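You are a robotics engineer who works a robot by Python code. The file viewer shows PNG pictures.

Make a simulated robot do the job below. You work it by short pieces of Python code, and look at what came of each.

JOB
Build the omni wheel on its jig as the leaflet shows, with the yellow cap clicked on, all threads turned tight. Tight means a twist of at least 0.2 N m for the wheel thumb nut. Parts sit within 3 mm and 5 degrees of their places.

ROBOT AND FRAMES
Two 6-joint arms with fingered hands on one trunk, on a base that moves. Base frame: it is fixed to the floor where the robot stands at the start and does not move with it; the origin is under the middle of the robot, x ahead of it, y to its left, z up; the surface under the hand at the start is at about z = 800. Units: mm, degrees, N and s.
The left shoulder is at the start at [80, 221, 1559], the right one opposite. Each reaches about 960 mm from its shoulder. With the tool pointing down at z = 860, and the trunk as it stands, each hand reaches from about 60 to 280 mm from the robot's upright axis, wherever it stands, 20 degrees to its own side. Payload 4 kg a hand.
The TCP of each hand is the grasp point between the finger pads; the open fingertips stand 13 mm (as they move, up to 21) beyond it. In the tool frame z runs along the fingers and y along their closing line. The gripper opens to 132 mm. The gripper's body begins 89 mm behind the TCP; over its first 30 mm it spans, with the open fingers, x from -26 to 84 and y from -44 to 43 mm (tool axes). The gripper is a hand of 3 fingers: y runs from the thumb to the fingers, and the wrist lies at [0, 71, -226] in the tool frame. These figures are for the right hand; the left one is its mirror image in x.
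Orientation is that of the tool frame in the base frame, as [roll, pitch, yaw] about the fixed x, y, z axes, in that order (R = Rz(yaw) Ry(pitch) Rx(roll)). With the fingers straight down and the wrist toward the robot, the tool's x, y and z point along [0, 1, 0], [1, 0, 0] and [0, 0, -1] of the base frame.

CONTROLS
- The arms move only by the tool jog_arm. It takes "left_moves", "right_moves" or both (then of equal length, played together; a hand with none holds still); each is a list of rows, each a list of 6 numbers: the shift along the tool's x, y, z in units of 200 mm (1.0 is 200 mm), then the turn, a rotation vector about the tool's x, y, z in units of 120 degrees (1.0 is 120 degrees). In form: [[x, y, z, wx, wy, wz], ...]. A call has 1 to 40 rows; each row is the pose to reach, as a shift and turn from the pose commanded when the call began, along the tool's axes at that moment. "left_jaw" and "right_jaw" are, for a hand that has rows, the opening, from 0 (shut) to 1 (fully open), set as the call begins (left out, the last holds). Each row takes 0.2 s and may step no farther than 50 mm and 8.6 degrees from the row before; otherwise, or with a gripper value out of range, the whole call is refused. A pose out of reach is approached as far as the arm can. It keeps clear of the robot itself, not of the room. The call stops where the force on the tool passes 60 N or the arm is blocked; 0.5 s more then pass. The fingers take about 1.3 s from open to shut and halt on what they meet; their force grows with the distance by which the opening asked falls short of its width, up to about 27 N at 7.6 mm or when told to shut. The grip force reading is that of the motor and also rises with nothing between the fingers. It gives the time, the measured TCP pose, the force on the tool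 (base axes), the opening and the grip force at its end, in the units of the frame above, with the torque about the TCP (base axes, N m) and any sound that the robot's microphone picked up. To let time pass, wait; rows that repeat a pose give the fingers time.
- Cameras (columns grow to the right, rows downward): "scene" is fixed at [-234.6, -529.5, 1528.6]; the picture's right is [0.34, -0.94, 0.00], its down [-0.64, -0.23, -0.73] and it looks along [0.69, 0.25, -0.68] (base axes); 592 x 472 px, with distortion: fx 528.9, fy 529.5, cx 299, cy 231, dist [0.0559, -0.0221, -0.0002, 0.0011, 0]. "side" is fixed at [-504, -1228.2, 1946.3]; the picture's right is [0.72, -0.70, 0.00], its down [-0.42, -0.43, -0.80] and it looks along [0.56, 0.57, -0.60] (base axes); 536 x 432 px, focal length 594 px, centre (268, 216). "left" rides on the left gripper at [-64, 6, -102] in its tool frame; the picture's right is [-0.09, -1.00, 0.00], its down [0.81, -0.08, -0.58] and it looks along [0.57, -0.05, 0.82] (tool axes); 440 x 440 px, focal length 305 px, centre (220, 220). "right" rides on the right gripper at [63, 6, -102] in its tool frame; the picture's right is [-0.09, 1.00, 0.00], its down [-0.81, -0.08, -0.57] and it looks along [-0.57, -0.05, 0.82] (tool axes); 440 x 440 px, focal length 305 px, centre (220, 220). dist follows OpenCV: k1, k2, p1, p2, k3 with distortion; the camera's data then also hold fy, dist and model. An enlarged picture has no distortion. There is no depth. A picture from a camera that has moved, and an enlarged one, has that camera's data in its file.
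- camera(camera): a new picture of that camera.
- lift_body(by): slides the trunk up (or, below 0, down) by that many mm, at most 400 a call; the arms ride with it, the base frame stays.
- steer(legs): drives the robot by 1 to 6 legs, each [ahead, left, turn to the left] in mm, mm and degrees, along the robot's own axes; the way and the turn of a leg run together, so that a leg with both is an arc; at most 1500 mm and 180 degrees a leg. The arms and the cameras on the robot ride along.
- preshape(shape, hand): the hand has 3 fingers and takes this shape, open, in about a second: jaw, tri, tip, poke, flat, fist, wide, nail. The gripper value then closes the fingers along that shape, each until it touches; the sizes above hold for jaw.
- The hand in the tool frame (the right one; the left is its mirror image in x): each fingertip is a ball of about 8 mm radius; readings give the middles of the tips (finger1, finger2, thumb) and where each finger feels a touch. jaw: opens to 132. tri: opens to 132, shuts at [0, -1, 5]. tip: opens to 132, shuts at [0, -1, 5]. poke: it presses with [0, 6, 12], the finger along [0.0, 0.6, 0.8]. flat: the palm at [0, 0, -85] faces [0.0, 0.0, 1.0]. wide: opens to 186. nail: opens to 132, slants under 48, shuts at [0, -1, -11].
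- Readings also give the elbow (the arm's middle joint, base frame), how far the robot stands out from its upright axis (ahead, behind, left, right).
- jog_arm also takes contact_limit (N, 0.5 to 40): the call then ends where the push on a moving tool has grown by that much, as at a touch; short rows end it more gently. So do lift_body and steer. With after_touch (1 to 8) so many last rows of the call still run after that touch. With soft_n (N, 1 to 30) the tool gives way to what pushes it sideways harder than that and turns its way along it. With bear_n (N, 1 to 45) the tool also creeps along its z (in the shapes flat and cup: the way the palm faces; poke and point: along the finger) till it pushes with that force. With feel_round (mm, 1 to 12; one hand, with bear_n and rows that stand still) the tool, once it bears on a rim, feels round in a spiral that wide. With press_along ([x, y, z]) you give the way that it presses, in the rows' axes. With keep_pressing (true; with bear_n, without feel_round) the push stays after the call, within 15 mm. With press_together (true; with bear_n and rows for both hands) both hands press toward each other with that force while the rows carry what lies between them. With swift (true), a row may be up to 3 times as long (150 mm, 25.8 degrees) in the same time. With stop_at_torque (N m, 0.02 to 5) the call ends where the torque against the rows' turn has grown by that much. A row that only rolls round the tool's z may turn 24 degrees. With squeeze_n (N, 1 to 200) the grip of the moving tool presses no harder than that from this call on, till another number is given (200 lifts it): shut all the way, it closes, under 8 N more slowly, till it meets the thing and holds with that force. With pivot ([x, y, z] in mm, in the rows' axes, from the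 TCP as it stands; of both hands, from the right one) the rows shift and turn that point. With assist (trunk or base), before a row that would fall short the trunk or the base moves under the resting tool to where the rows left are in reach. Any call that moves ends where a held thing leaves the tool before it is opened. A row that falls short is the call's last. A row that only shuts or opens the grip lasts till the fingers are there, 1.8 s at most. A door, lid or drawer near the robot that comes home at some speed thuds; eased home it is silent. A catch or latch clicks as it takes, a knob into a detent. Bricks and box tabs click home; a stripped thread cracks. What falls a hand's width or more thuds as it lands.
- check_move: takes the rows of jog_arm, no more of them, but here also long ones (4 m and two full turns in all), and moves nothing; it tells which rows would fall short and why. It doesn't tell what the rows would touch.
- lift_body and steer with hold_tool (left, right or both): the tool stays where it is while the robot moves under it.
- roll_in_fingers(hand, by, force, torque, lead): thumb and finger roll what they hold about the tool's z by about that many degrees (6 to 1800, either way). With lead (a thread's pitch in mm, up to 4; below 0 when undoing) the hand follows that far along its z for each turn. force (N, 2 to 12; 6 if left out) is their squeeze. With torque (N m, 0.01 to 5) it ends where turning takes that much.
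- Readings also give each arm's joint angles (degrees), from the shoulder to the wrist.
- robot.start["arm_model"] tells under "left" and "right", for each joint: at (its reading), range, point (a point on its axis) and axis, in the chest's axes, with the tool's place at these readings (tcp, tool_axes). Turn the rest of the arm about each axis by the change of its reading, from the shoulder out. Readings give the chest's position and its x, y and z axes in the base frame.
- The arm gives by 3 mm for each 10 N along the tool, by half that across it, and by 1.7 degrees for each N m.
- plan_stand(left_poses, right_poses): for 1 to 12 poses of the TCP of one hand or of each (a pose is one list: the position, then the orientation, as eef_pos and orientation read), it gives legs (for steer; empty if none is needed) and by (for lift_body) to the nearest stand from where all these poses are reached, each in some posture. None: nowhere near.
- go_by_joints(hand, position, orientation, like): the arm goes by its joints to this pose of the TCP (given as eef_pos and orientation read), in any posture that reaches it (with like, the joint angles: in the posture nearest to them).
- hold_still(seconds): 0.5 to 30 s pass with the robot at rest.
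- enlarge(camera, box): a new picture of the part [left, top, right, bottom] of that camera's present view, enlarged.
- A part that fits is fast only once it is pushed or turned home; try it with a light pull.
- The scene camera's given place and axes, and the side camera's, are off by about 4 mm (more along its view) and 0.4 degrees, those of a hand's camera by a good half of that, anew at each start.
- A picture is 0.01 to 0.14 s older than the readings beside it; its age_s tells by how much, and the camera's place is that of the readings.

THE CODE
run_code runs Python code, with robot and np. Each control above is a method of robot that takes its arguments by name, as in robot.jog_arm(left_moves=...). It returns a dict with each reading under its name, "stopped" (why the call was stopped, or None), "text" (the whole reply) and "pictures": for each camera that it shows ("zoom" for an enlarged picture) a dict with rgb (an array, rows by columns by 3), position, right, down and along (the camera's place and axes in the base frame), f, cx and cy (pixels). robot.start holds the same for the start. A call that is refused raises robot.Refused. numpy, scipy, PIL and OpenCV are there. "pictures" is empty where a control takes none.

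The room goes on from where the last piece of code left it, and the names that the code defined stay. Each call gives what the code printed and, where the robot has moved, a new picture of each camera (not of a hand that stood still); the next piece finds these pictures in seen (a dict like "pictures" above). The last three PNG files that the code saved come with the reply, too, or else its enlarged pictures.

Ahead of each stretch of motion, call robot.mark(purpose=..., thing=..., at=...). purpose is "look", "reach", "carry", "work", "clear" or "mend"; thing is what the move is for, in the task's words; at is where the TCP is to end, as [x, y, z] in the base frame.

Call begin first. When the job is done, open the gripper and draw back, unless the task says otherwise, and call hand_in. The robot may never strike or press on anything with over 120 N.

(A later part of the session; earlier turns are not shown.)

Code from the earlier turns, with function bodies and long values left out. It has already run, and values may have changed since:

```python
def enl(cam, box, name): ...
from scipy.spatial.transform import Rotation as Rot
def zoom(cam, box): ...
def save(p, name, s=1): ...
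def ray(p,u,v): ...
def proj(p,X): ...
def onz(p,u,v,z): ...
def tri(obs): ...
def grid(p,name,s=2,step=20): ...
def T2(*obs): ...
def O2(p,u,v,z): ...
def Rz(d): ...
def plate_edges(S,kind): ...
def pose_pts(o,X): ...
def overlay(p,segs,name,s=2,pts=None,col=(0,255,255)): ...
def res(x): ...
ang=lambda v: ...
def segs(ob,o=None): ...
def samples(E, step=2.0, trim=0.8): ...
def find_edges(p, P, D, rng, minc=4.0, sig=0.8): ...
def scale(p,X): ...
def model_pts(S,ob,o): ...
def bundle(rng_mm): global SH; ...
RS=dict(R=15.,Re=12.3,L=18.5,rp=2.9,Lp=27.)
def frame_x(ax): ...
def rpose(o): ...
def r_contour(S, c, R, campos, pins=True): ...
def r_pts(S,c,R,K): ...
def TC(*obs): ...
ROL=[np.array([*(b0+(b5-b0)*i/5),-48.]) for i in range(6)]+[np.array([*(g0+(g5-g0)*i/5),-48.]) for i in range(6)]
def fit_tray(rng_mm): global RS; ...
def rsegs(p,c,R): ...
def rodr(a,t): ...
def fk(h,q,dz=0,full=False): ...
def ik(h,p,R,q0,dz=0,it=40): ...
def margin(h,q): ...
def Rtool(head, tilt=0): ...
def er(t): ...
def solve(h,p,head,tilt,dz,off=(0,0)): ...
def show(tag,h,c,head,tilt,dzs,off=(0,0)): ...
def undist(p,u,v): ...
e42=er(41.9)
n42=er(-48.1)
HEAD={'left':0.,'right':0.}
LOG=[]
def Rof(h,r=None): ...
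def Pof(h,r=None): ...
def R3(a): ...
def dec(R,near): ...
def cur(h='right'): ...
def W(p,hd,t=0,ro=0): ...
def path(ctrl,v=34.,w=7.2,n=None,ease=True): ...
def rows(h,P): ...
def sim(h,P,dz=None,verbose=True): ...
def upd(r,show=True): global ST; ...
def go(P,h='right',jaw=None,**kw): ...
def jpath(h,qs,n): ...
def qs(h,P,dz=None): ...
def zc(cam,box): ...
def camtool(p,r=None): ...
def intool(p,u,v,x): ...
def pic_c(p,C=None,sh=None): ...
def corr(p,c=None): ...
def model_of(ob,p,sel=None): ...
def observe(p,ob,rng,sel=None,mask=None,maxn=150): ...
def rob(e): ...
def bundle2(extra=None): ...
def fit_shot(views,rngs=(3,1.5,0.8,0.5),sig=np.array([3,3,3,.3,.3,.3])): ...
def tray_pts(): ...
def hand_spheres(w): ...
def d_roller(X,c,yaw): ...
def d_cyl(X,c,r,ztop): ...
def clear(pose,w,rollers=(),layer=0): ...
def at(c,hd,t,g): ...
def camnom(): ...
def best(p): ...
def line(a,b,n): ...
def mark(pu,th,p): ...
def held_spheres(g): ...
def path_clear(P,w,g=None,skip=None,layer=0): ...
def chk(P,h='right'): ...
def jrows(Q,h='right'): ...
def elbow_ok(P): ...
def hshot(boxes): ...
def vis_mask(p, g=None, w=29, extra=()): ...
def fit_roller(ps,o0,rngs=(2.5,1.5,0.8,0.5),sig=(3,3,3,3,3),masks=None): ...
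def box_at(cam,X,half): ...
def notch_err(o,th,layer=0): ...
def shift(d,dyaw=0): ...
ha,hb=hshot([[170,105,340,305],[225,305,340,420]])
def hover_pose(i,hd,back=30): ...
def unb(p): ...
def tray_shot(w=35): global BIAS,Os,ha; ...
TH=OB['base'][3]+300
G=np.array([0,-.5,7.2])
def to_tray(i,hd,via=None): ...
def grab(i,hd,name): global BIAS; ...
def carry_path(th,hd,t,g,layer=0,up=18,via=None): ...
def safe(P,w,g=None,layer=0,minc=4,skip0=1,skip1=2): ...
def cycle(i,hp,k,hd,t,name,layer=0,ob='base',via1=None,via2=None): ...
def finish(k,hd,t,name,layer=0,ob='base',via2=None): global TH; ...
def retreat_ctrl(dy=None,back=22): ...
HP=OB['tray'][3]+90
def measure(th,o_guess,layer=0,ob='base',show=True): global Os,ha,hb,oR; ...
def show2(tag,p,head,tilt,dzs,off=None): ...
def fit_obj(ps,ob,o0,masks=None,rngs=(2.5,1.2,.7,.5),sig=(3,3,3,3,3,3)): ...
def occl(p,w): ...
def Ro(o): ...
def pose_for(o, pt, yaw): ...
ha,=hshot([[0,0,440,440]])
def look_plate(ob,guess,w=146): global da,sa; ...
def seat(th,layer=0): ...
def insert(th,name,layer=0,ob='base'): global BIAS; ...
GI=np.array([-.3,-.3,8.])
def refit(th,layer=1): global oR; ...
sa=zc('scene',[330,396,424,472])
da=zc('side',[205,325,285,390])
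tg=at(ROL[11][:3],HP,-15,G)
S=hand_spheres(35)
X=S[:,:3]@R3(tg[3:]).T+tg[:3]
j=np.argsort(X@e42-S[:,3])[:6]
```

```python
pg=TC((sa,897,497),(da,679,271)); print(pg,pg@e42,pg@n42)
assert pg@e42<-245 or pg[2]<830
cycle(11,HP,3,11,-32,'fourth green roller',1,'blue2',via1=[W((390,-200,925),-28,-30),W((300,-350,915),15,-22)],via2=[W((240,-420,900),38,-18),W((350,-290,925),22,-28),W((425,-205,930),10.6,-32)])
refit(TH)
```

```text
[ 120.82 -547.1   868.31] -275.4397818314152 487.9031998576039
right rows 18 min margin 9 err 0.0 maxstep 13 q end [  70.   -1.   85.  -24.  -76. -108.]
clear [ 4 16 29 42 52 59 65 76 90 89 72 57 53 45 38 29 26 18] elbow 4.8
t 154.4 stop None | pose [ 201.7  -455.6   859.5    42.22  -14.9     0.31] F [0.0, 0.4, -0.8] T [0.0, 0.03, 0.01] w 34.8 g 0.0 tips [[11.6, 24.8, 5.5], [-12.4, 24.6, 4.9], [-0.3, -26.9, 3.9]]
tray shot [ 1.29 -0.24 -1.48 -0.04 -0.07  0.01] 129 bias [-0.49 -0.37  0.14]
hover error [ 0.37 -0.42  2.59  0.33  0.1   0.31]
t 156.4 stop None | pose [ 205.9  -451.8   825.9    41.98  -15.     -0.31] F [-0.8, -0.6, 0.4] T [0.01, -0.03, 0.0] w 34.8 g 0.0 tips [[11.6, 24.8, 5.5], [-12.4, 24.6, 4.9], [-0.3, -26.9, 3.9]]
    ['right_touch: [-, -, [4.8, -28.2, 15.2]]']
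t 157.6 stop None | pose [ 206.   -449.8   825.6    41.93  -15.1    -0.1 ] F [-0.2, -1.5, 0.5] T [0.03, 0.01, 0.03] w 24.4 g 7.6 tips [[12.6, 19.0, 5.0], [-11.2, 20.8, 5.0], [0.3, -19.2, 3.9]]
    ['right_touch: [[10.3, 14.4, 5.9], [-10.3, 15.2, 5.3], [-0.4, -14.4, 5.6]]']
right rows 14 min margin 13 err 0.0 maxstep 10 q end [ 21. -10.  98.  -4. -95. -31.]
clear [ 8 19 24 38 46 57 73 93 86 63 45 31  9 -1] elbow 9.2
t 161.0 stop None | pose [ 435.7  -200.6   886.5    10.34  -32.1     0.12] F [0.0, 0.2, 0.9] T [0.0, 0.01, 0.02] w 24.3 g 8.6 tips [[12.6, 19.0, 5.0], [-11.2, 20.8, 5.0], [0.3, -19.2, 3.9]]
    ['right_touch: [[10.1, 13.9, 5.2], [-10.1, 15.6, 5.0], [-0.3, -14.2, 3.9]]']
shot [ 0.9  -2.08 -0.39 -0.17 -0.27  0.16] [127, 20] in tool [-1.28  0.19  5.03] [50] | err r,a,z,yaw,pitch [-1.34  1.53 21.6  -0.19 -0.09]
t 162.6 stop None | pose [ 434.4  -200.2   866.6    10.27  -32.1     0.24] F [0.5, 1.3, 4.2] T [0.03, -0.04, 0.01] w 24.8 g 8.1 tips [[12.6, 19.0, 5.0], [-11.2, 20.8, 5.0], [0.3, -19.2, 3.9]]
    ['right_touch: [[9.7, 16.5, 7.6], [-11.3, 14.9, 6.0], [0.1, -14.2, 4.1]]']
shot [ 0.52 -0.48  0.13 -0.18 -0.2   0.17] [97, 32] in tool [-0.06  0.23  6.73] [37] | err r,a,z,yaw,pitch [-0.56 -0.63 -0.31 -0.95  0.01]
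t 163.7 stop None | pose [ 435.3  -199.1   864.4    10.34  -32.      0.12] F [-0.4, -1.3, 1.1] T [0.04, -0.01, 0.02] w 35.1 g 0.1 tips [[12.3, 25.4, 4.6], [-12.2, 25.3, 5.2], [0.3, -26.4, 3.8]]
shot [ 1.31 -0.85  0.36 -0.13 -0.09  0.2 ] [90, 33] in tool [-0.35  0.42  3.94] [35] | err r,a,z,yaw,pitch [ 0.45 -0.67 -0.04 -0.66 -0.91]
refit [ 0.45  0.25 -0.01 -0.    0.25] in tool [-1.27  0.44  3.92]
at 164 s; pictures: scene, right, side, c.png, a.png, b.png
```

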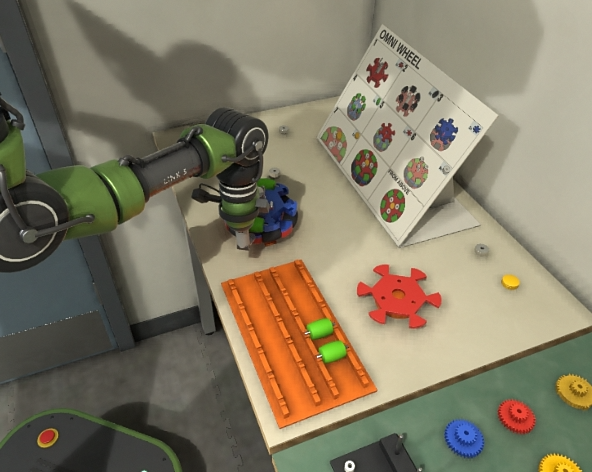

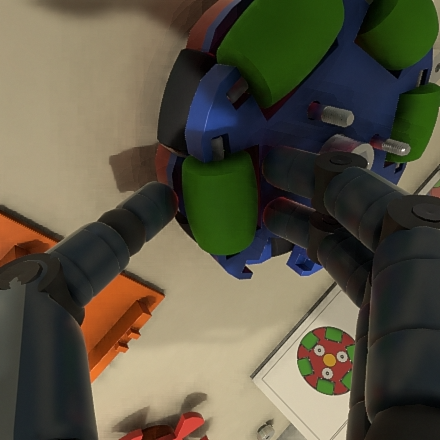

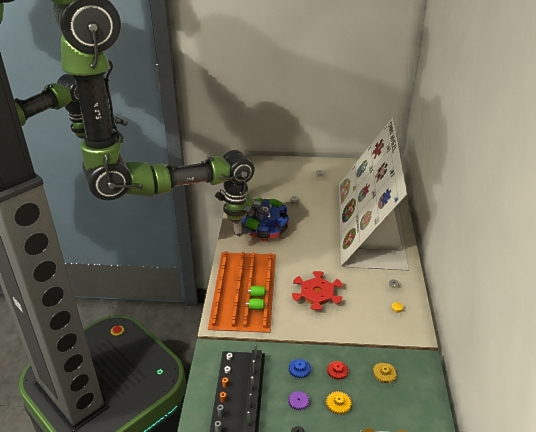

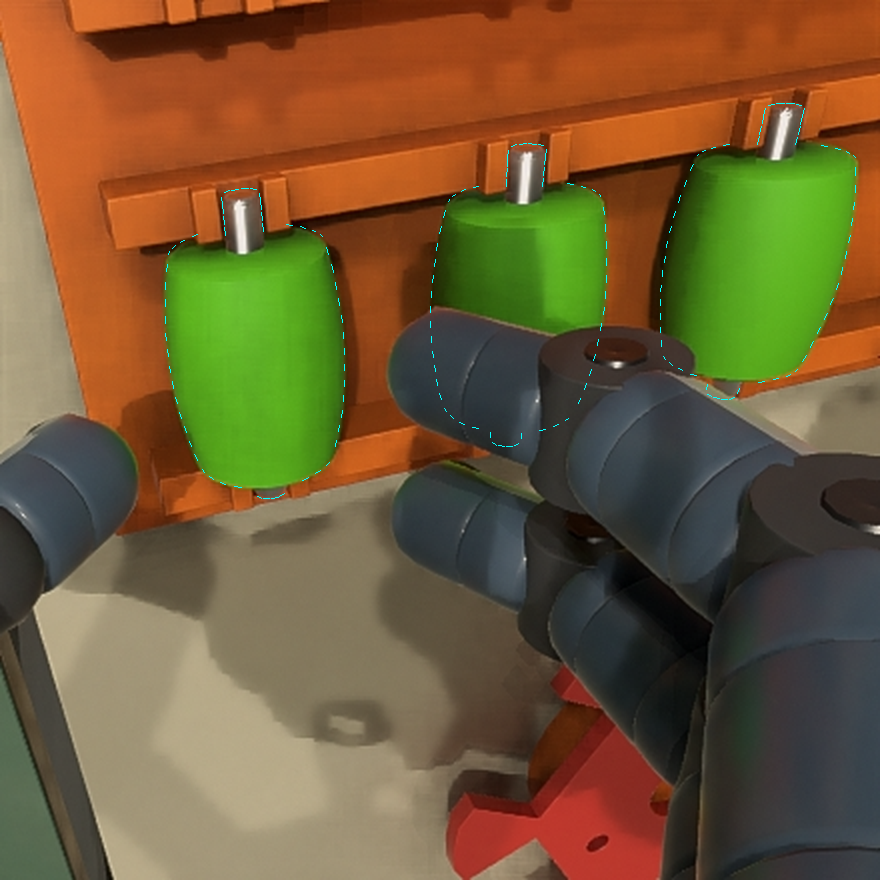

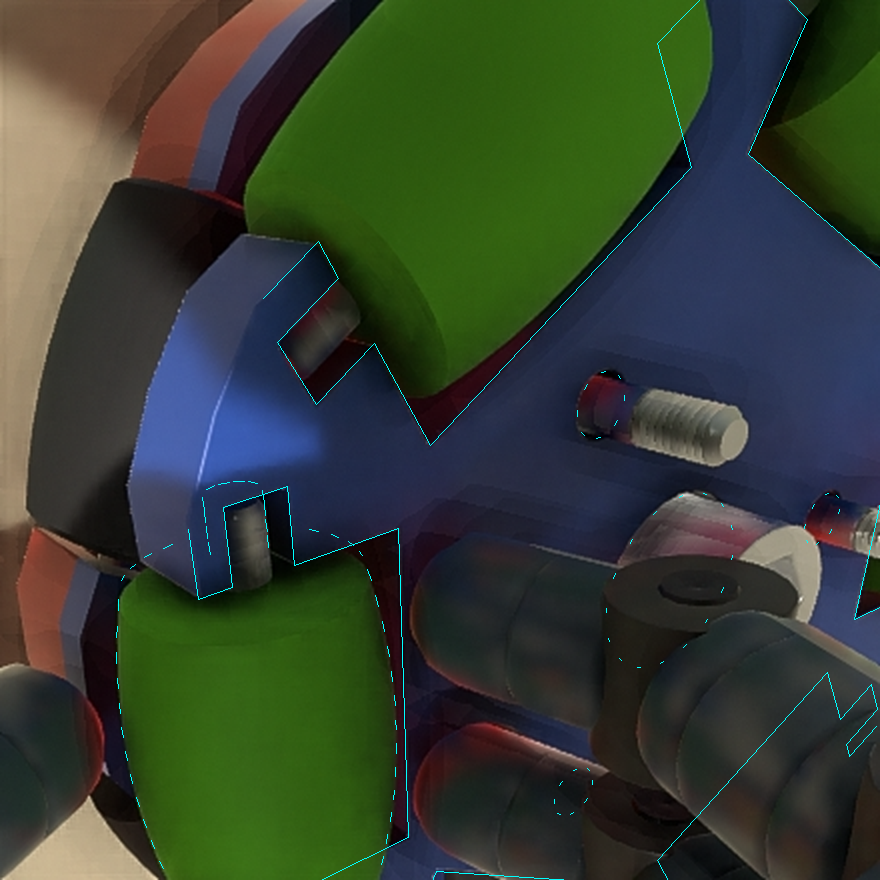

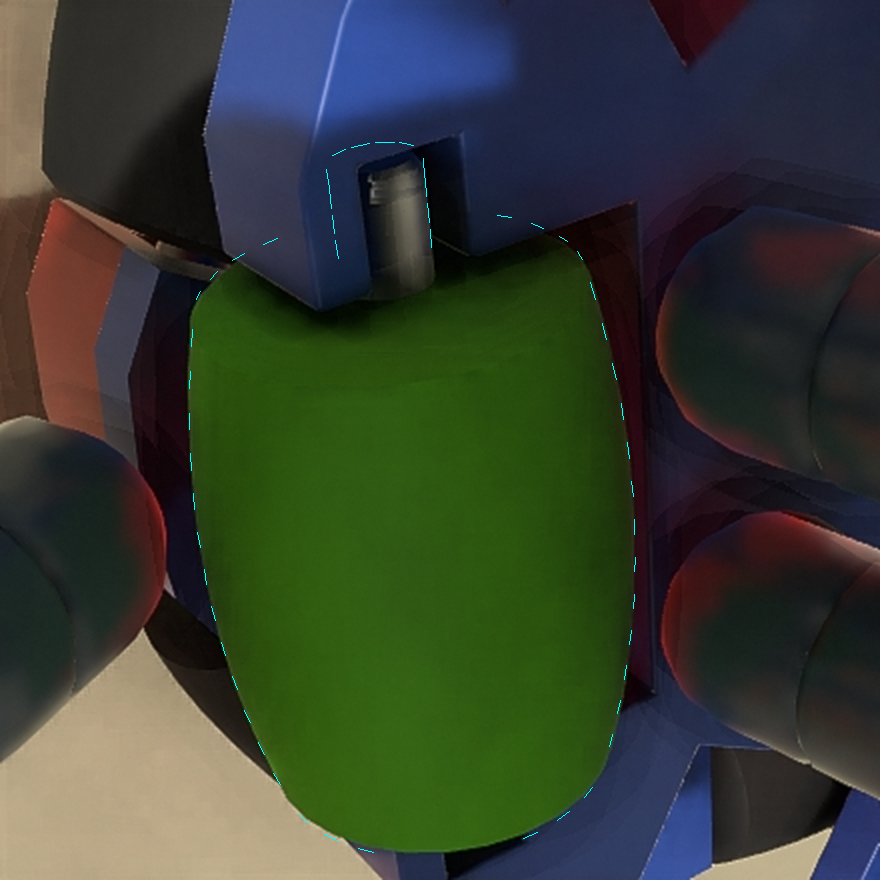

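```python
G=np.array([0,-.5,8.2])
cycle(10,HP,4,71,-32,'fifth green roller',1,'blue2',via1=[W((370,-270,920),20,-28),W((290,-370,905),35,-20)],via2=[W((275,-395,900),46,-18),W((390,-325,920),62,-28),W((470,-262,930),70.6,-32)])
refit(TH)
```

```text
right rows 13 min margin 15 err 0.0 maxstep 10 q end [  63.   -3.   88.  -25.  -79. -101.]
clear [ 3 17 36 53 71 86 73 54 46 40 32 26 19] elbow 8.9
t 166.8 stop None | pose [ 235.7  -424.2   858.6    41.93  -15.1    -0.1 ] F [0.2, 0.8, 0.1] T [-0.02, -0.03, 0.01] w 36.0 g 0.0 tips [[12.3, 25.4, 4.6], [-12.2, 25.3, 5.2], [0.3, -26.4, 3.8]]
tray shot [ 0.84  0.01 -0.18 -0.    0.01 -0.09] 72 bias [ 0.94 -2.13  0.7 ]
hover error [ 0.26 -2.65  1.28  0.04 -0.1  -0.1 ]
t 168.8 stop None | pose [ 240.2  -417.4   828.2    41.95  -15.     -0.21] F [0.3, -0.5, -0.3] T [0.0, -0.01, 0.04] w 36.0 g 0.2 tips [[12.3, 25.4, 4.6], [-12.2, 25.3, 5.2], [0.3, -26.4, 3.8]]
t 170.1 stop None | pose [ 238.9  -417.6   828.5    41.95  -15.     -0.21] F [-0.5, -1.1, 0.7] T [0.01, 0.0, 0.02] w 24.2 g 7.7 tips [[11.0, 20.3, 5.5], [-11.5, 20.5, 5.0], [0.3, -20.0, 3.6]]
    ['right_touch: [[10.1, 14.0, 6.0], [-10.2, 15.2, 6.7], [0.3, -13.5, 5.4]]']
right rows 13 min margin 23 err 0.0 maxstep 5 q end [ 29.   8.  79.  -8. -85. -99.]
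clear [10 22 27 39 53 71 89 82 61 43 30  9  0] elbow 19.0
t 173.2 stop None | pose [ 478.   -248.9   885.6    70.15  -31.6     0.47] F [-0.1, -0.6, -0.2] T [0.02, 0.01, 0.0] w 24.2 g 8.5 tips [[11.0, 20.3, 5.5], [-11.5, 20.5, 5.0], [0.1, -18.7, 3.8]]
    ['right_touch: [[10.4, 13.5, 6.1], [-9.8, 14.8, 6.3], [0.0, -13.1, 5.0]]']
shot [ 1.49 -2.29  0.74 -0.23 -0.17  0.19] [124, 19] in tool [-2.02  0.32  6.86] [40] | err r,a,z,yaw,pitch [-1.74  2.64 17.99  0.02 -0.64]
t 174.6 stop stopped in row 4 (right hand): the force on the tool changed by as much as was asked; the commanded pose now lies on the row's line, as far along as the tool got | pose [ 475.1  -249.7   880.3    70.15  -31.7     0.47] F [-1.0, 0.5, 0.0] T [-0.04, -0.03, -0.02] w 22.3 g 7.8 tips [[11.9, 18.2, 4.0], [-12.2, 20.3, 4.6], [0.2, -16.9, 3.6]]
    ['right_touch: [[10.2, 13.7, 6.5], [-10.3, 16.0, 6.5], [0.3, -11.5, 4.2]]']
shot [ 1.07 -0.84  0.07 -0.17 -0.18  0.27] [110, 10] in tool [-2.05  0.38  7.66] [36] | err r,a,z,yaw,pitch [ 0.01  0.48 12.44 -0.87  0.39]
NOT SEATED
refit [ 0.07  0.64  0.32 -0.19  0.23] in tool [-2.3  -6.05 17.94]
at 175 s; pictures: scene, right, side, c.png, a.png, b.png
```

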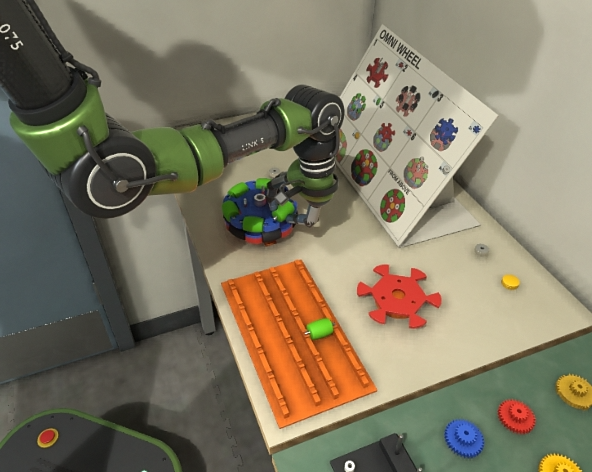

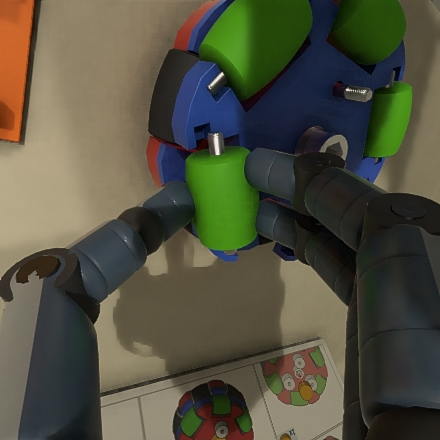

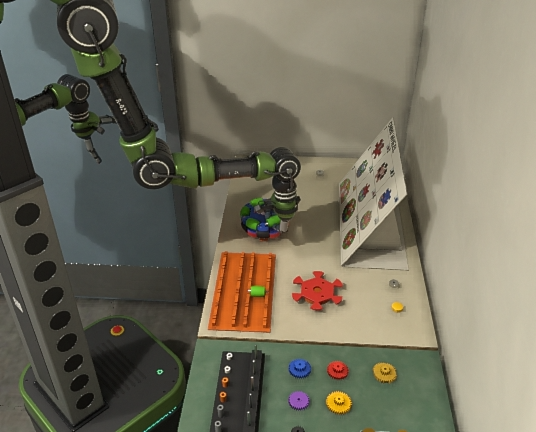

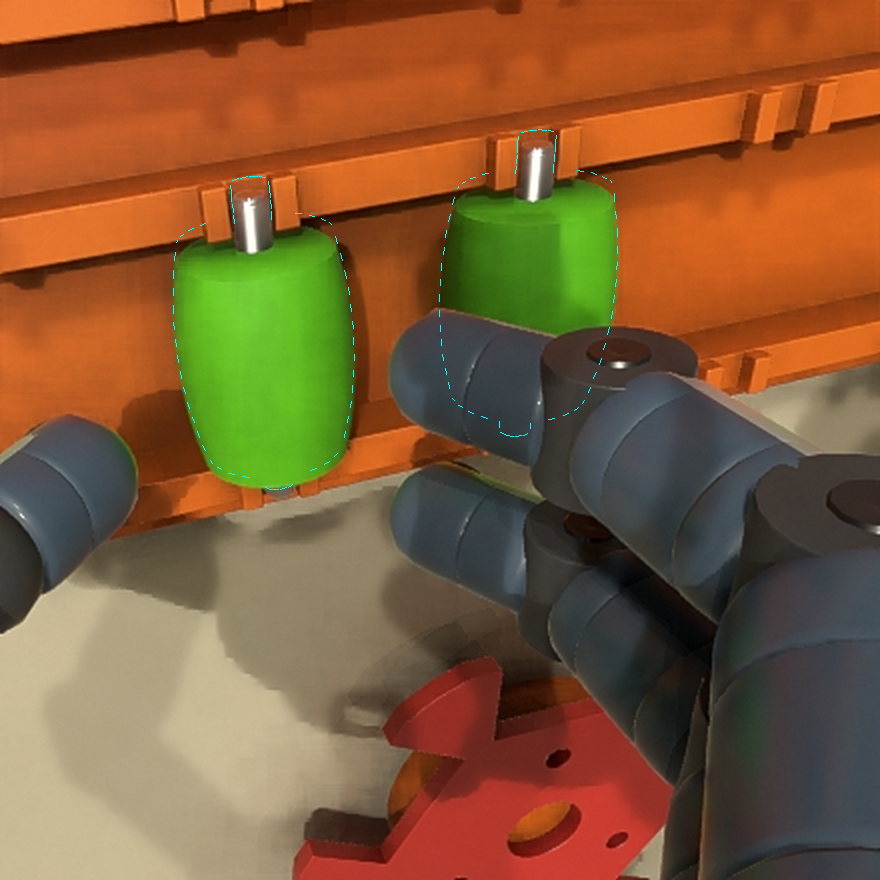

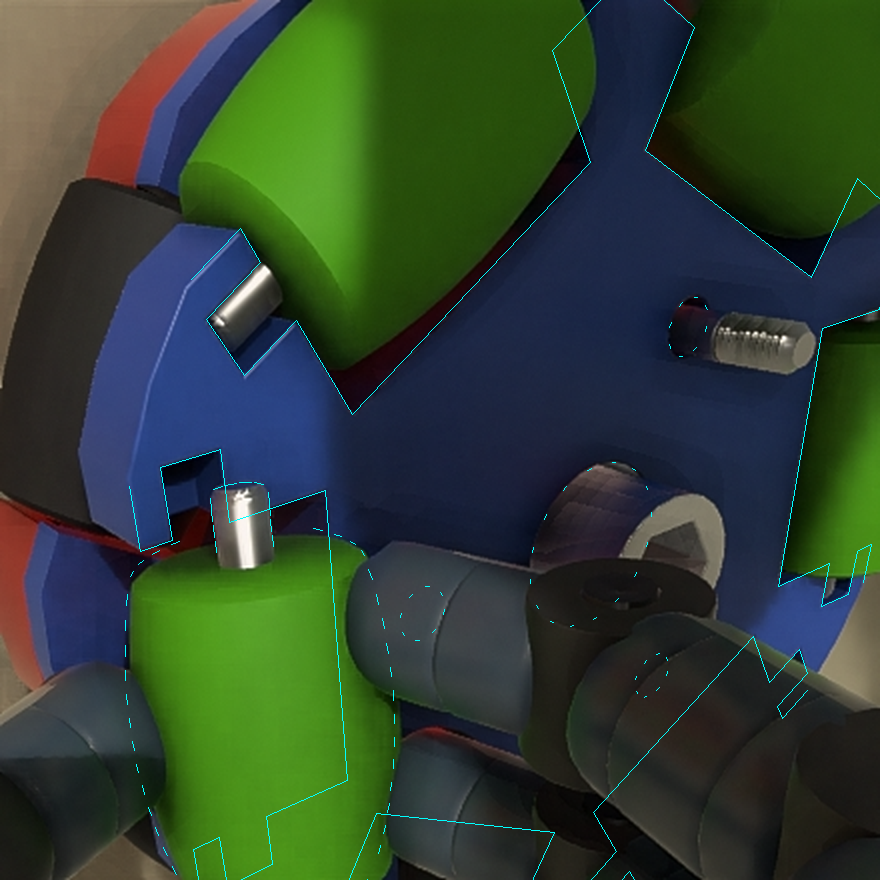

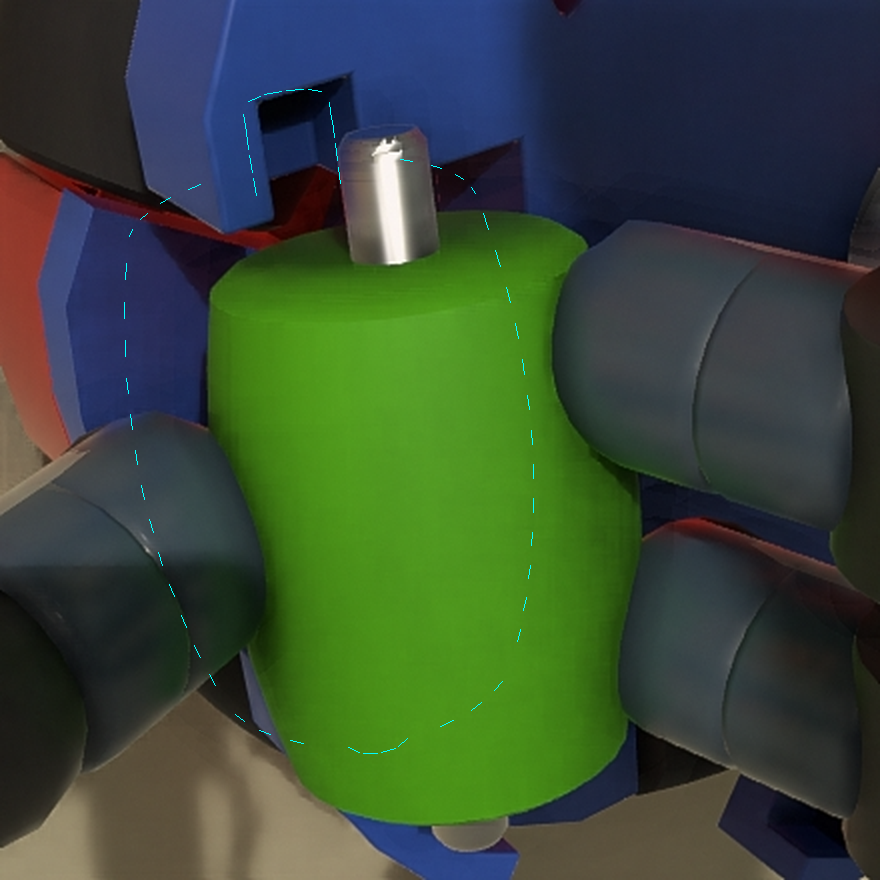

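```python
print(LOG[-1]['text'])
sa=zc('scene',box_at('scene',seat(TH,1)+[0,0,10],40)); da=zc('side',box_at('side',seat(TH,1)+[0,0,10],36))
b=best(ha); Rt=Rof('right'); res_=[]
def score(ps,o):
    s=[]
    for p in ps:
        c,R=rpose(o); K=r_contour(RS,c,R,corr(p)['position']); P,D=r_pts(RS,c,R,K); ok,uv,nn=find_edges(p,P,D,max(1.5,.35*scale(p,c)),minc=2.5); s.append(ok.mean())
    return np.round(s,2)
for a in (-16,-10,-5,0,5,10,16):
    Rr=Rt@Rot.from_euler('y',a,degrees=True).as_matrix(); o0=np.r_[b+Rt@[-2,.4,8],ang(Rr[:,0]),np.degrees(np.arcsin(Rr[2,0]))]
    o,sdv,n=fit_roller([hb,sa],o0,rngs=(2.5,1.5,.8,.5),sig=(3,3,3,6,6)); res_.append((score([hb,sa],o).sum(),o)); print(a,notch_err(o,TH,1),score([hb,sa],o))
o=max(res_,key=lambda x:x[0])[1]
overlay(hb,rsegs(hb,*rpose(o)),'a.png'); overlay(sa,rsegs(sa,*rpose(o))+list(segs('blue2')),'b.png'); overlay(da,rsegs(da,*rpose(o)),'c.png')
```

```text
time_s: 174.6
left_eef_pos: [325.8, 368.6, 956.3]
left_orientation: [140.2, 0.1, 93.2]
left_ft_force: [0.6, 0.0, 0.4]
left_wrist_torque: [0.01, -0.02, 0.04]
left_width: 132.2
left_grasp_force: 0.0
left_shape: jaw
left_fingertips: [[-12.5, 73.8, 4.4], [12.0, 73.4, 5.5], [-0.3, -75.4, 4.1]]
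left_joint angles: [8.4, -35.3, 0.0, 125.8, 0.2, -90.6, -5.3]
left_elbow: [-104.3, 314.7, 1210.3]
right_eef_pos: [475.1, -249.7, 880.3]
right_orientation: [148.3, -0.4, 160.4]
right_ft_force: [-1.0, 0.5, 0.0]
right_wrist_torque: [-0.04, -0.03, -0.02]
right_width: 22.3
right_grasp_force: 7.8
right_shape: wide
right_fingertips: [[11.9, 18.2, 4.0], [-12.2, 20.3, 4.6], [0.2, -16.9, 3.6]]
right_touch: [[10.2, 13.7, 6.5], [-10.3, 16.0, 6.5], [0.3, -11.5, 4.2]]
right_joint angles: [28.7, 7.9, 0.0, 78.0, -8.3, -85.0, -98.4]
right_elbow: [162.6, -139.2, 1171.8]
right joints allow a turn about the tool's z of: [60.0, -60.0]
trunk travel left (down, up): [-791.0, 49.0]
robot x, y, heading: [0.9, 120.7, -0.0]
stands out: [511.0, 290.0, 301.0, 490.0]
chest position: [0.8, 120.9, 1539.2]
chest axes: [[1.0, 0.0012, -0.0011], [-0.0012, 1.0, 0.0007], [0.0011, -0.0007, 1.0]]
stopped in row 4 (right hand): the force on the tool changed by as much as was asked; the commanded pose now lies on the row's line, as far along as the tool got
-16 [-1.18  1.61 11.27 -4.37 -9.09] [0.75 0.78]
-10 [-0.99  1.54 11.58 -3.7  -8.19] [0.81 0.76]
-5 [-0.97  1.54 11.6  -3.59 -8.05] [0.81 0.76]
0 [-1.15  1.98 11.09 -1.53 -4.21] [0.64 0.8 ]
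5 [-0.6   1.41 12.17 -0.18 -0.28] [0.77 0.59]
10 [-0.59  1.4  12.16 -0.03  0.03] [0.77 0.61]
16 [-0.11  1.31 13.02  3.33  6.75] [0.67 0.41]
at 175 s; pictures: a.png, b.png, c.png
```

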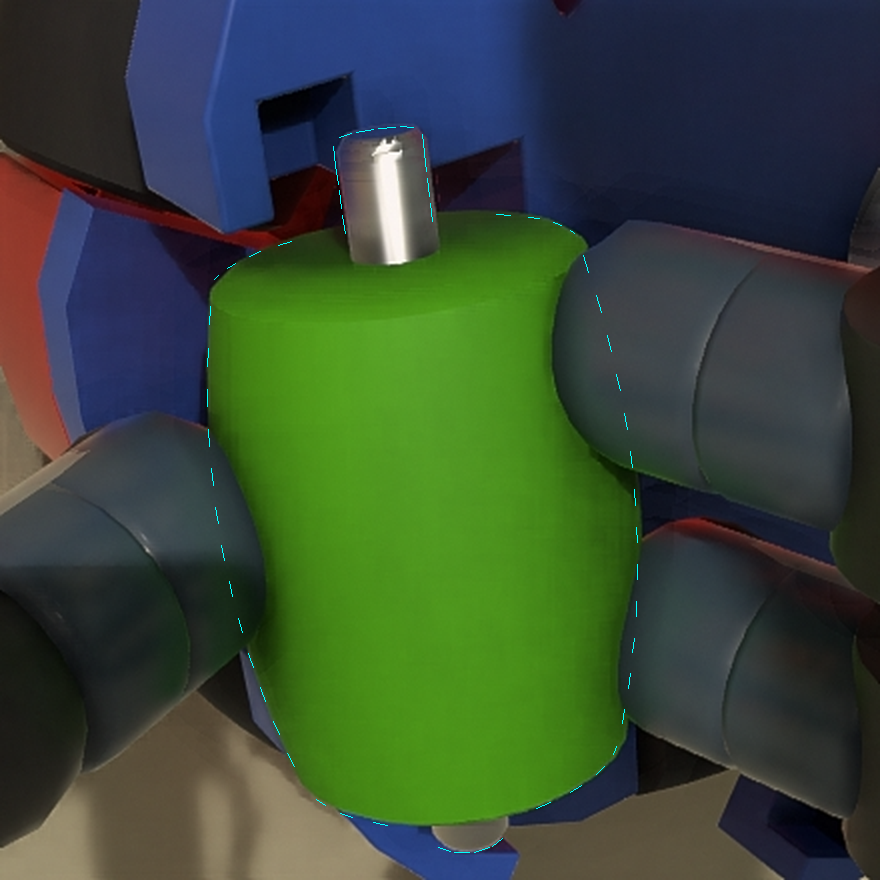

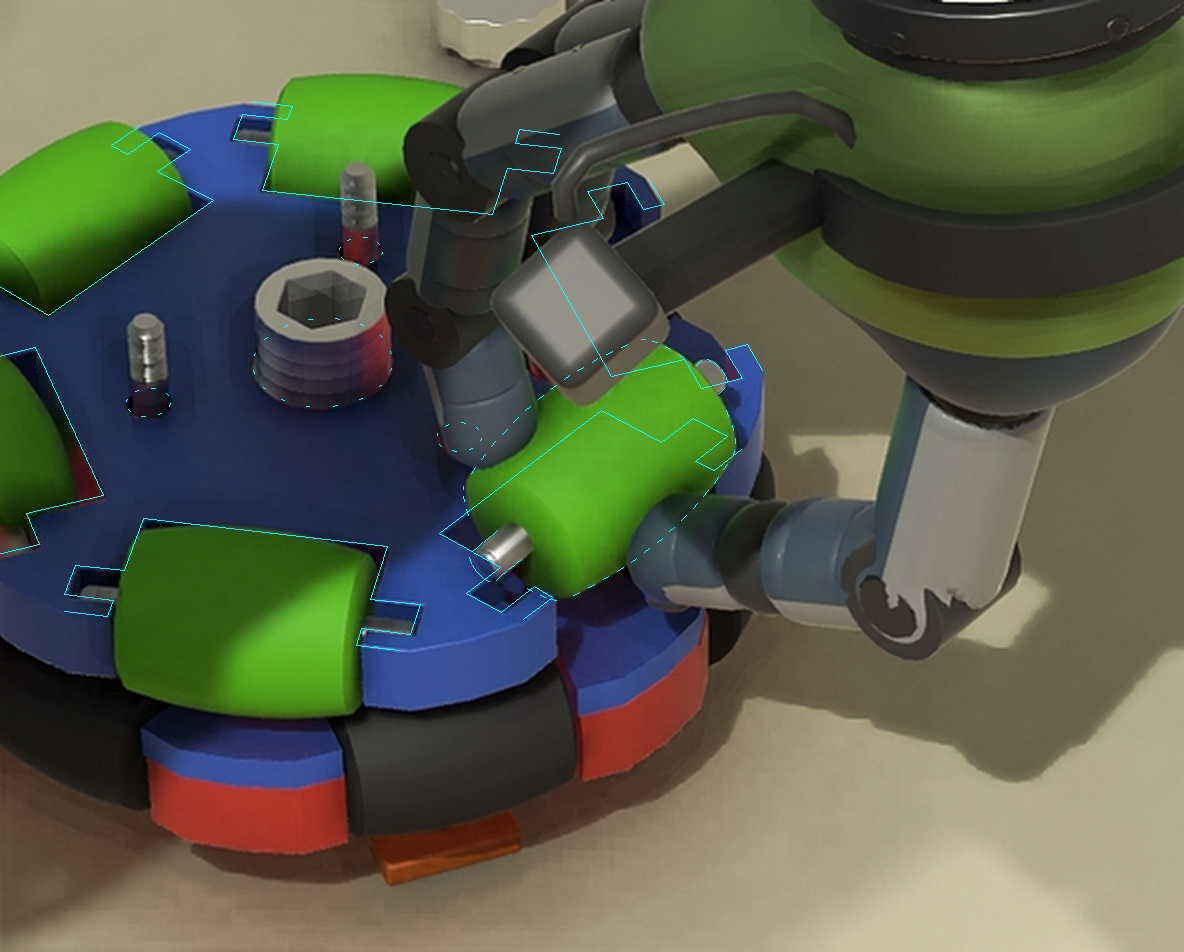

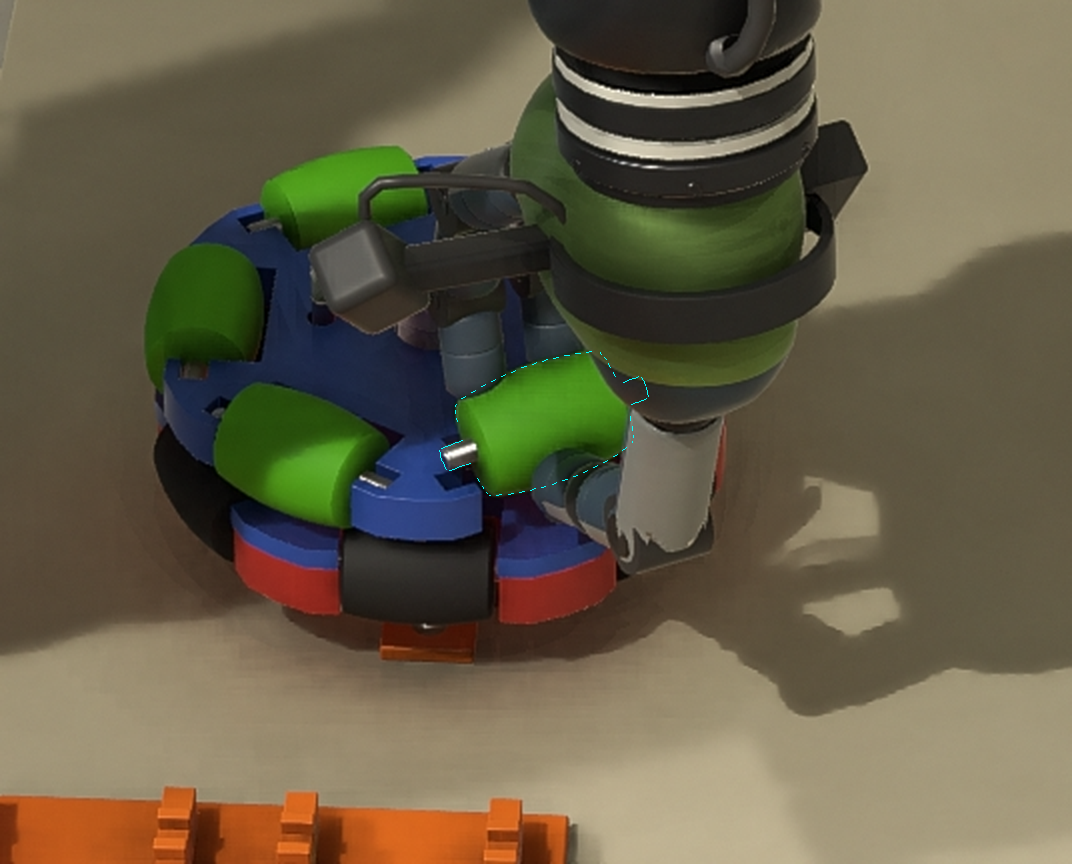

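```python
mark('mend','fifth green roller',cur())
d=seat(TH,1)-o[:3]
r=go(np.array([shift([0,0,2]),shift([d[0],d[1],3.5])]))
def measure2(th,prev,show=True):
    global ha,hb,sa,da,oR
    ha,hb=hshot([[150,0,390,240],[150,110,300,260]])
    fit_shot([(ha,'blue2',None,vis_mask(ha,GI)),(hb,'blue2',None,vis_mask(hb,GI))])
    sa=zc('scene',box_at('scene',seat(th,1)+[0,0,10],40)); da=zc('side',box_at('side',seat(th,1)+[0,0,10],36))
    b=best(ha); Rt=Rof('right'); res_=[]
    for a in (-12,-8,-4,0):
        Rr=Rt@Rot.from_euler('y',a,degrees=True).as_matrix(); o0=np.r_[b+Rt@prev,ang(Rr[:,0]),np.degrees(np.arcsin(Rr[2,0]))]
        o,sdv,n=fit_roller([hb,sa,da],o0,rngs=(2.5,1.5,.8,.5),sig=(3,3,3,6,6)); s=score([hb,sa,da],o); res_.append((s.sum(),o)); print(a,notch_err(o,th,1),s)
    o=max(res_,key=lambda x:x[0])[1]; oR=o; print('in tool',Rt.T@(o[:3]-b))
    overlay(hb,rsegs(hb,*rpose(o))+list(segs('blue2')),'a.png'); overlay(sa,rsegs(sa,*rpose(o)),'b.png'); overlay(da,rsegs(da,*rpose(o)),'c.png')
    return o
o=measure2(TH,np.array([-2.5,1,7.5]))
```

```text
t 175.6 stop None | pose [ 473.4  -250.3   883.7    70.11  -31.7     0.35] F [-0.1, 0.3, -0.3] T [0.03, 0.01, 0.02] w 23.3 g 7.5 tips [[11.9, 18.2, 4.0], [-12.2, 20.3, 4.6], [0.2, -16.9, 3.6]]
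    ['right_touch: [[9.5, 13.5, 4.8], [-10.6, 16.8, 4.8], [0.3, -12.1, 3.8]]']
-12 [-0.11 -0.25 14.86 -3.98 -7.54] [0.75 0.79 0.7 ]
-8 [-0.12 -0.2  14.86 -3.77 -7.34] [0.74 0.83 0.71]
-4 [-0.13 -0.18 14.86 -3.72 -7.28] [0.74 0.83 0.71]
0 [-0.11 -0.17 14.86 -3.72 -7.2 ] [0.77 0.83 0.73]
in tool [-3.19  0.93  9.12]
at 176 s; pictures: scene, right, side, a.png, b.png, c.png
```

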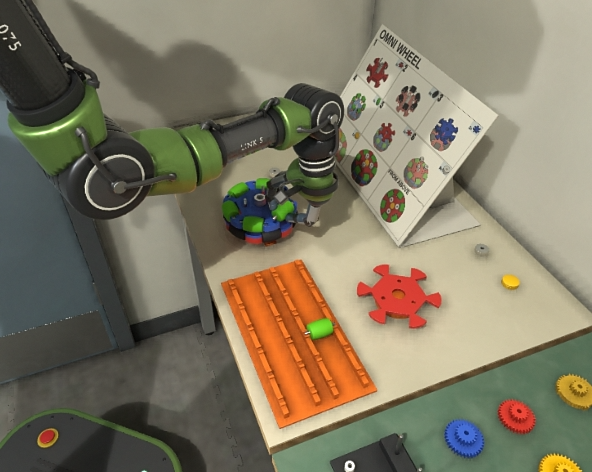

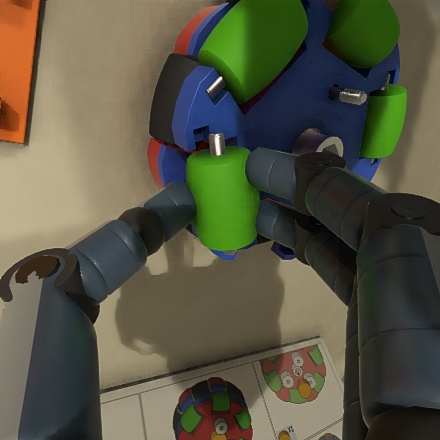

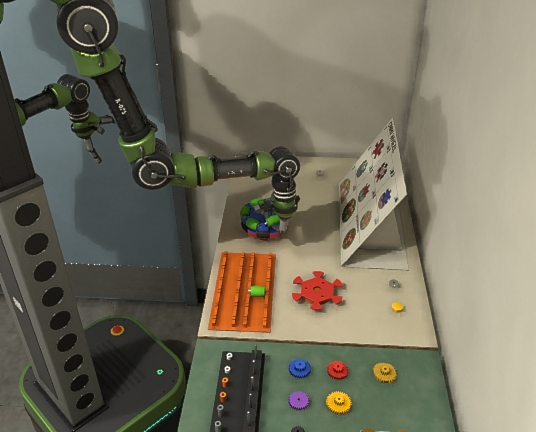

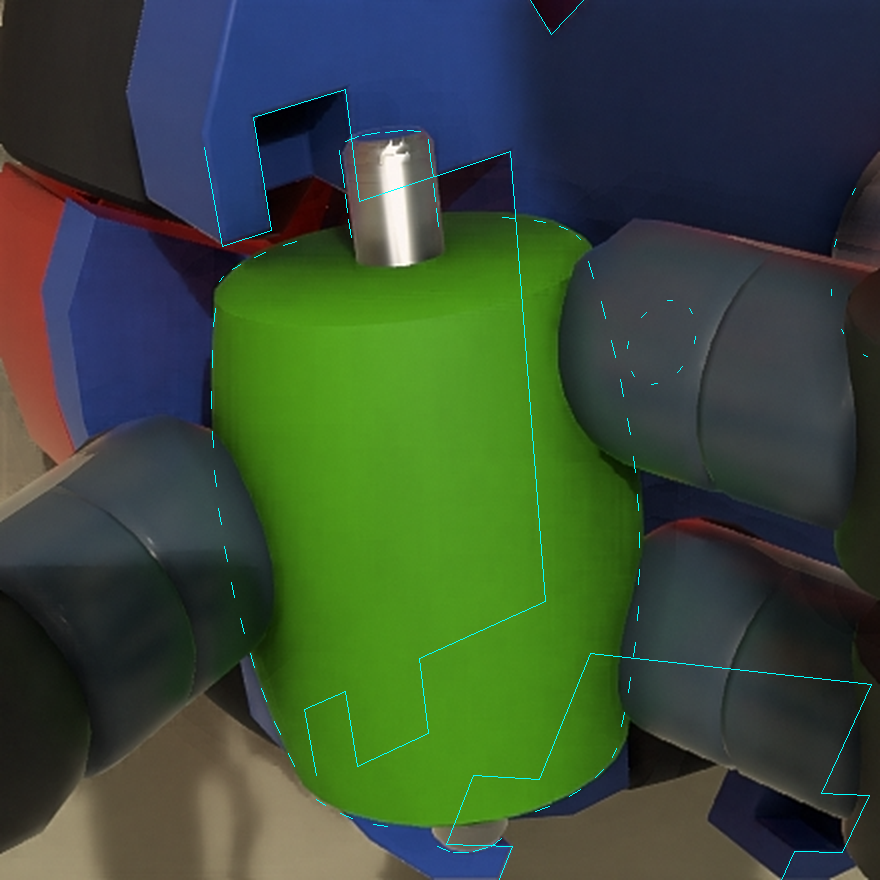

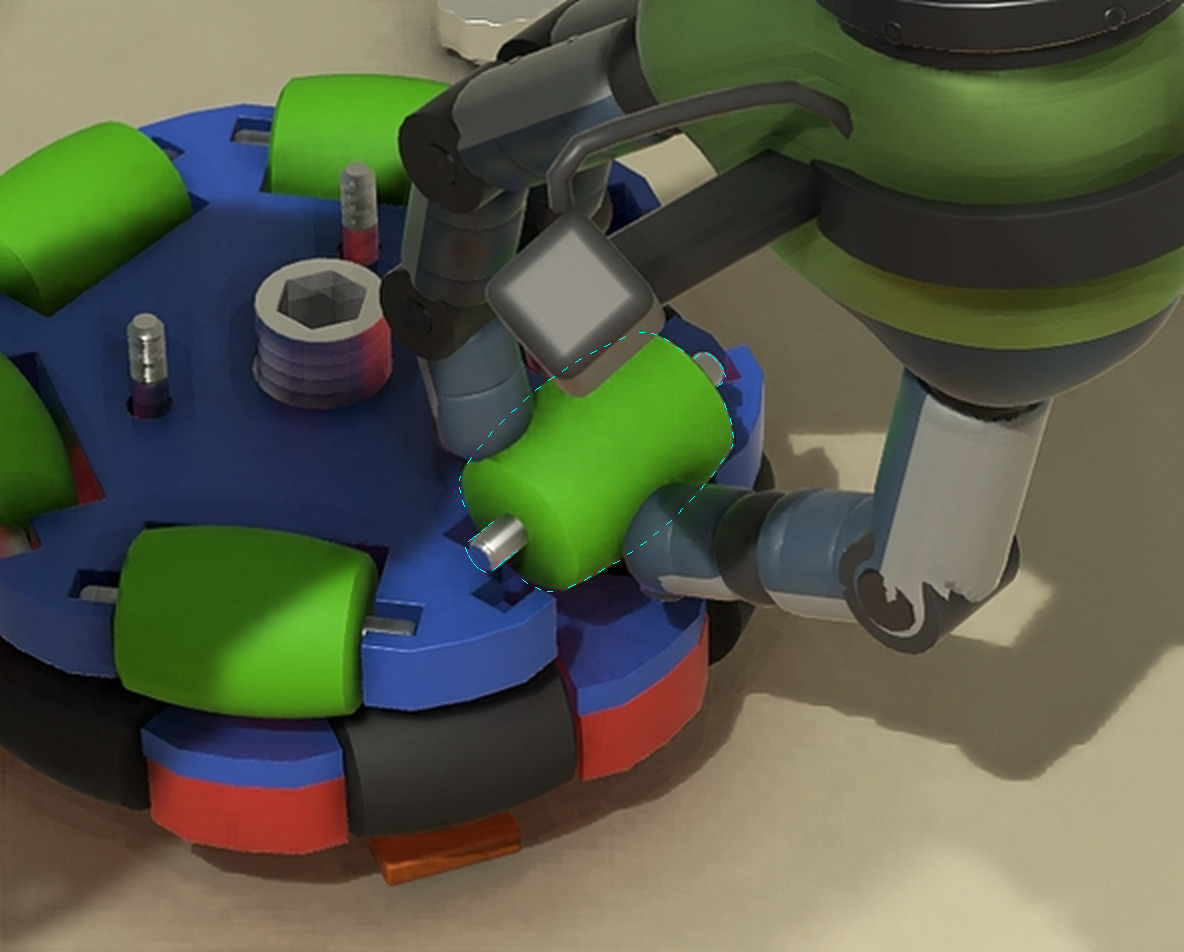

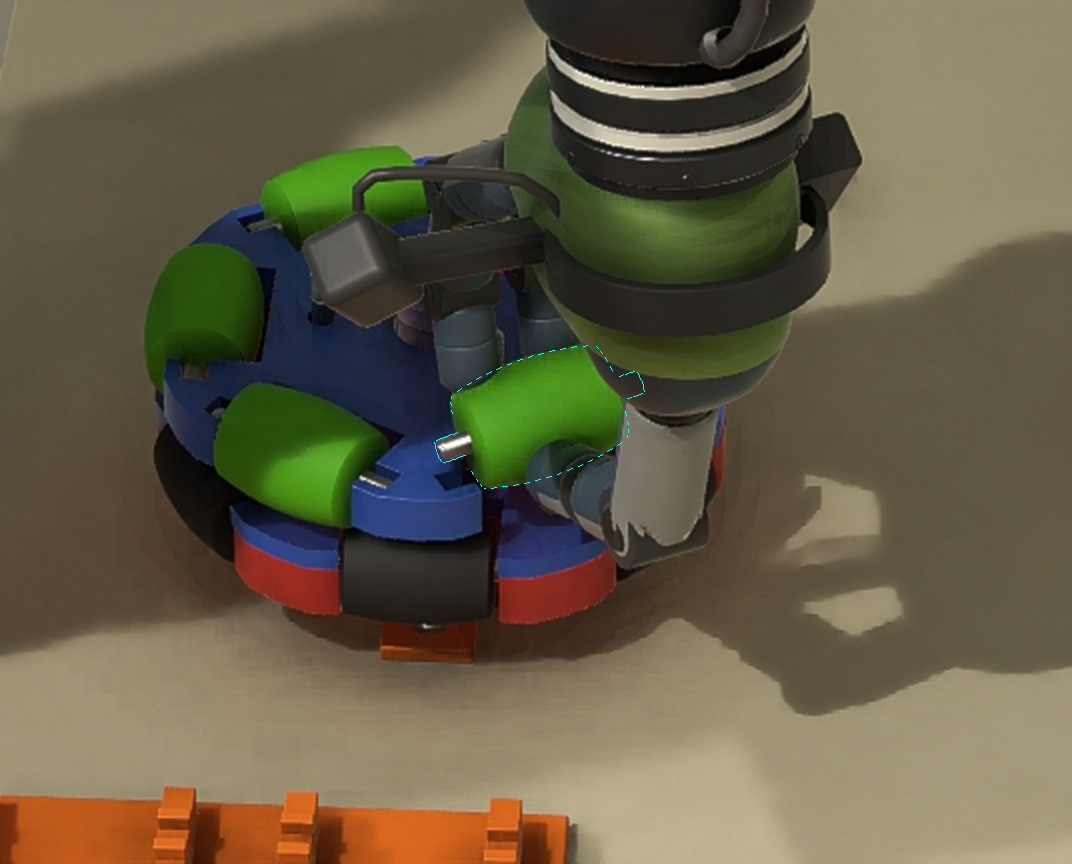

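```python
def align_pose(o,th,up):
    c,R=rpose(o); ax=R[:,0]; t=er(th+90); t=t*np.sign(t@ax)
    v=np.cross(ax,t); dR=Rot.from_rotvec(v/np.linalg.norm(v)*np.arcsin(np.linalg.norm(v))).as_matrix()
    return np.r_[seat(th,1)+[0,0,up]+dR@(Pof('right')-c),dec(dR@Rof('right'),HEAD['right'])]
tg=align_pose(o,TH,15); print(cur(),tg); print(clear(align_pose(o,TH,0),26,[9],1),clear(align_pose(o,TH,0),35,[9],1))
P=line(cur(),tg,4); sim('right',P)
r=go(P,contact_limit=4)
o=measure2(TH,np.array([-3.2,1,9]))
```

```text
[ 473.4  -250.3   883.7    70.11  -31.7     0.35] [ 474.74 -251.04  884.12   69.37  -31.59    8.82]
{'table': 44.2, 'rol': 173.1, 'stud': 5.0, 'hub': 25.2, 'plate': 1.1, 'arms': 6.7} {'table': 41.9, 'rol': 171.8, 'stud': 2.6, 'hub': 22.2, 'plate': 3.5, 'arms': 7.9}
right rows 4 min margin 25 err 0.0 maxstep 2 q end [  28.   13.   71.   -9.  -90. -102.]
t 177.0 stop None | pose [ 474.4  -250.5   883.4    69.68  -31.69    8.94] F [0.5, -0.2, -0.7] T [-0.02, 0.01, 0.01] w 23.3 g 8.3 tips [[11.9, 18.2, 4.0], [-12.2, 20.3, 4.6], [0.2, -16.9, 3.6]]
    ['right_touch: [[9.8, 14.3, 6.4], [-11.0, 15.5, 5.5], [-0.1, -11.3, 3.6]]']
-12 [-0.49 -0.24 15.6   0.14 -0.68] [0.75 0.77 0.82]
-8 [-0.41 -0.19 15.7   1.01  0.18] [0.68 0.84 0.82]
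-4 [-0.39 -0.16 15.74  1.17  0.35] [0.68 0.84 0.82]
0 [-0.42 -0.17 15.7   1.14  0.33] [0.67 0.84 0.82]
in tool [-3.49  0.93  8.69]
at 177 s; pictures: scene, right, side, a.png, b.png, c.png
```

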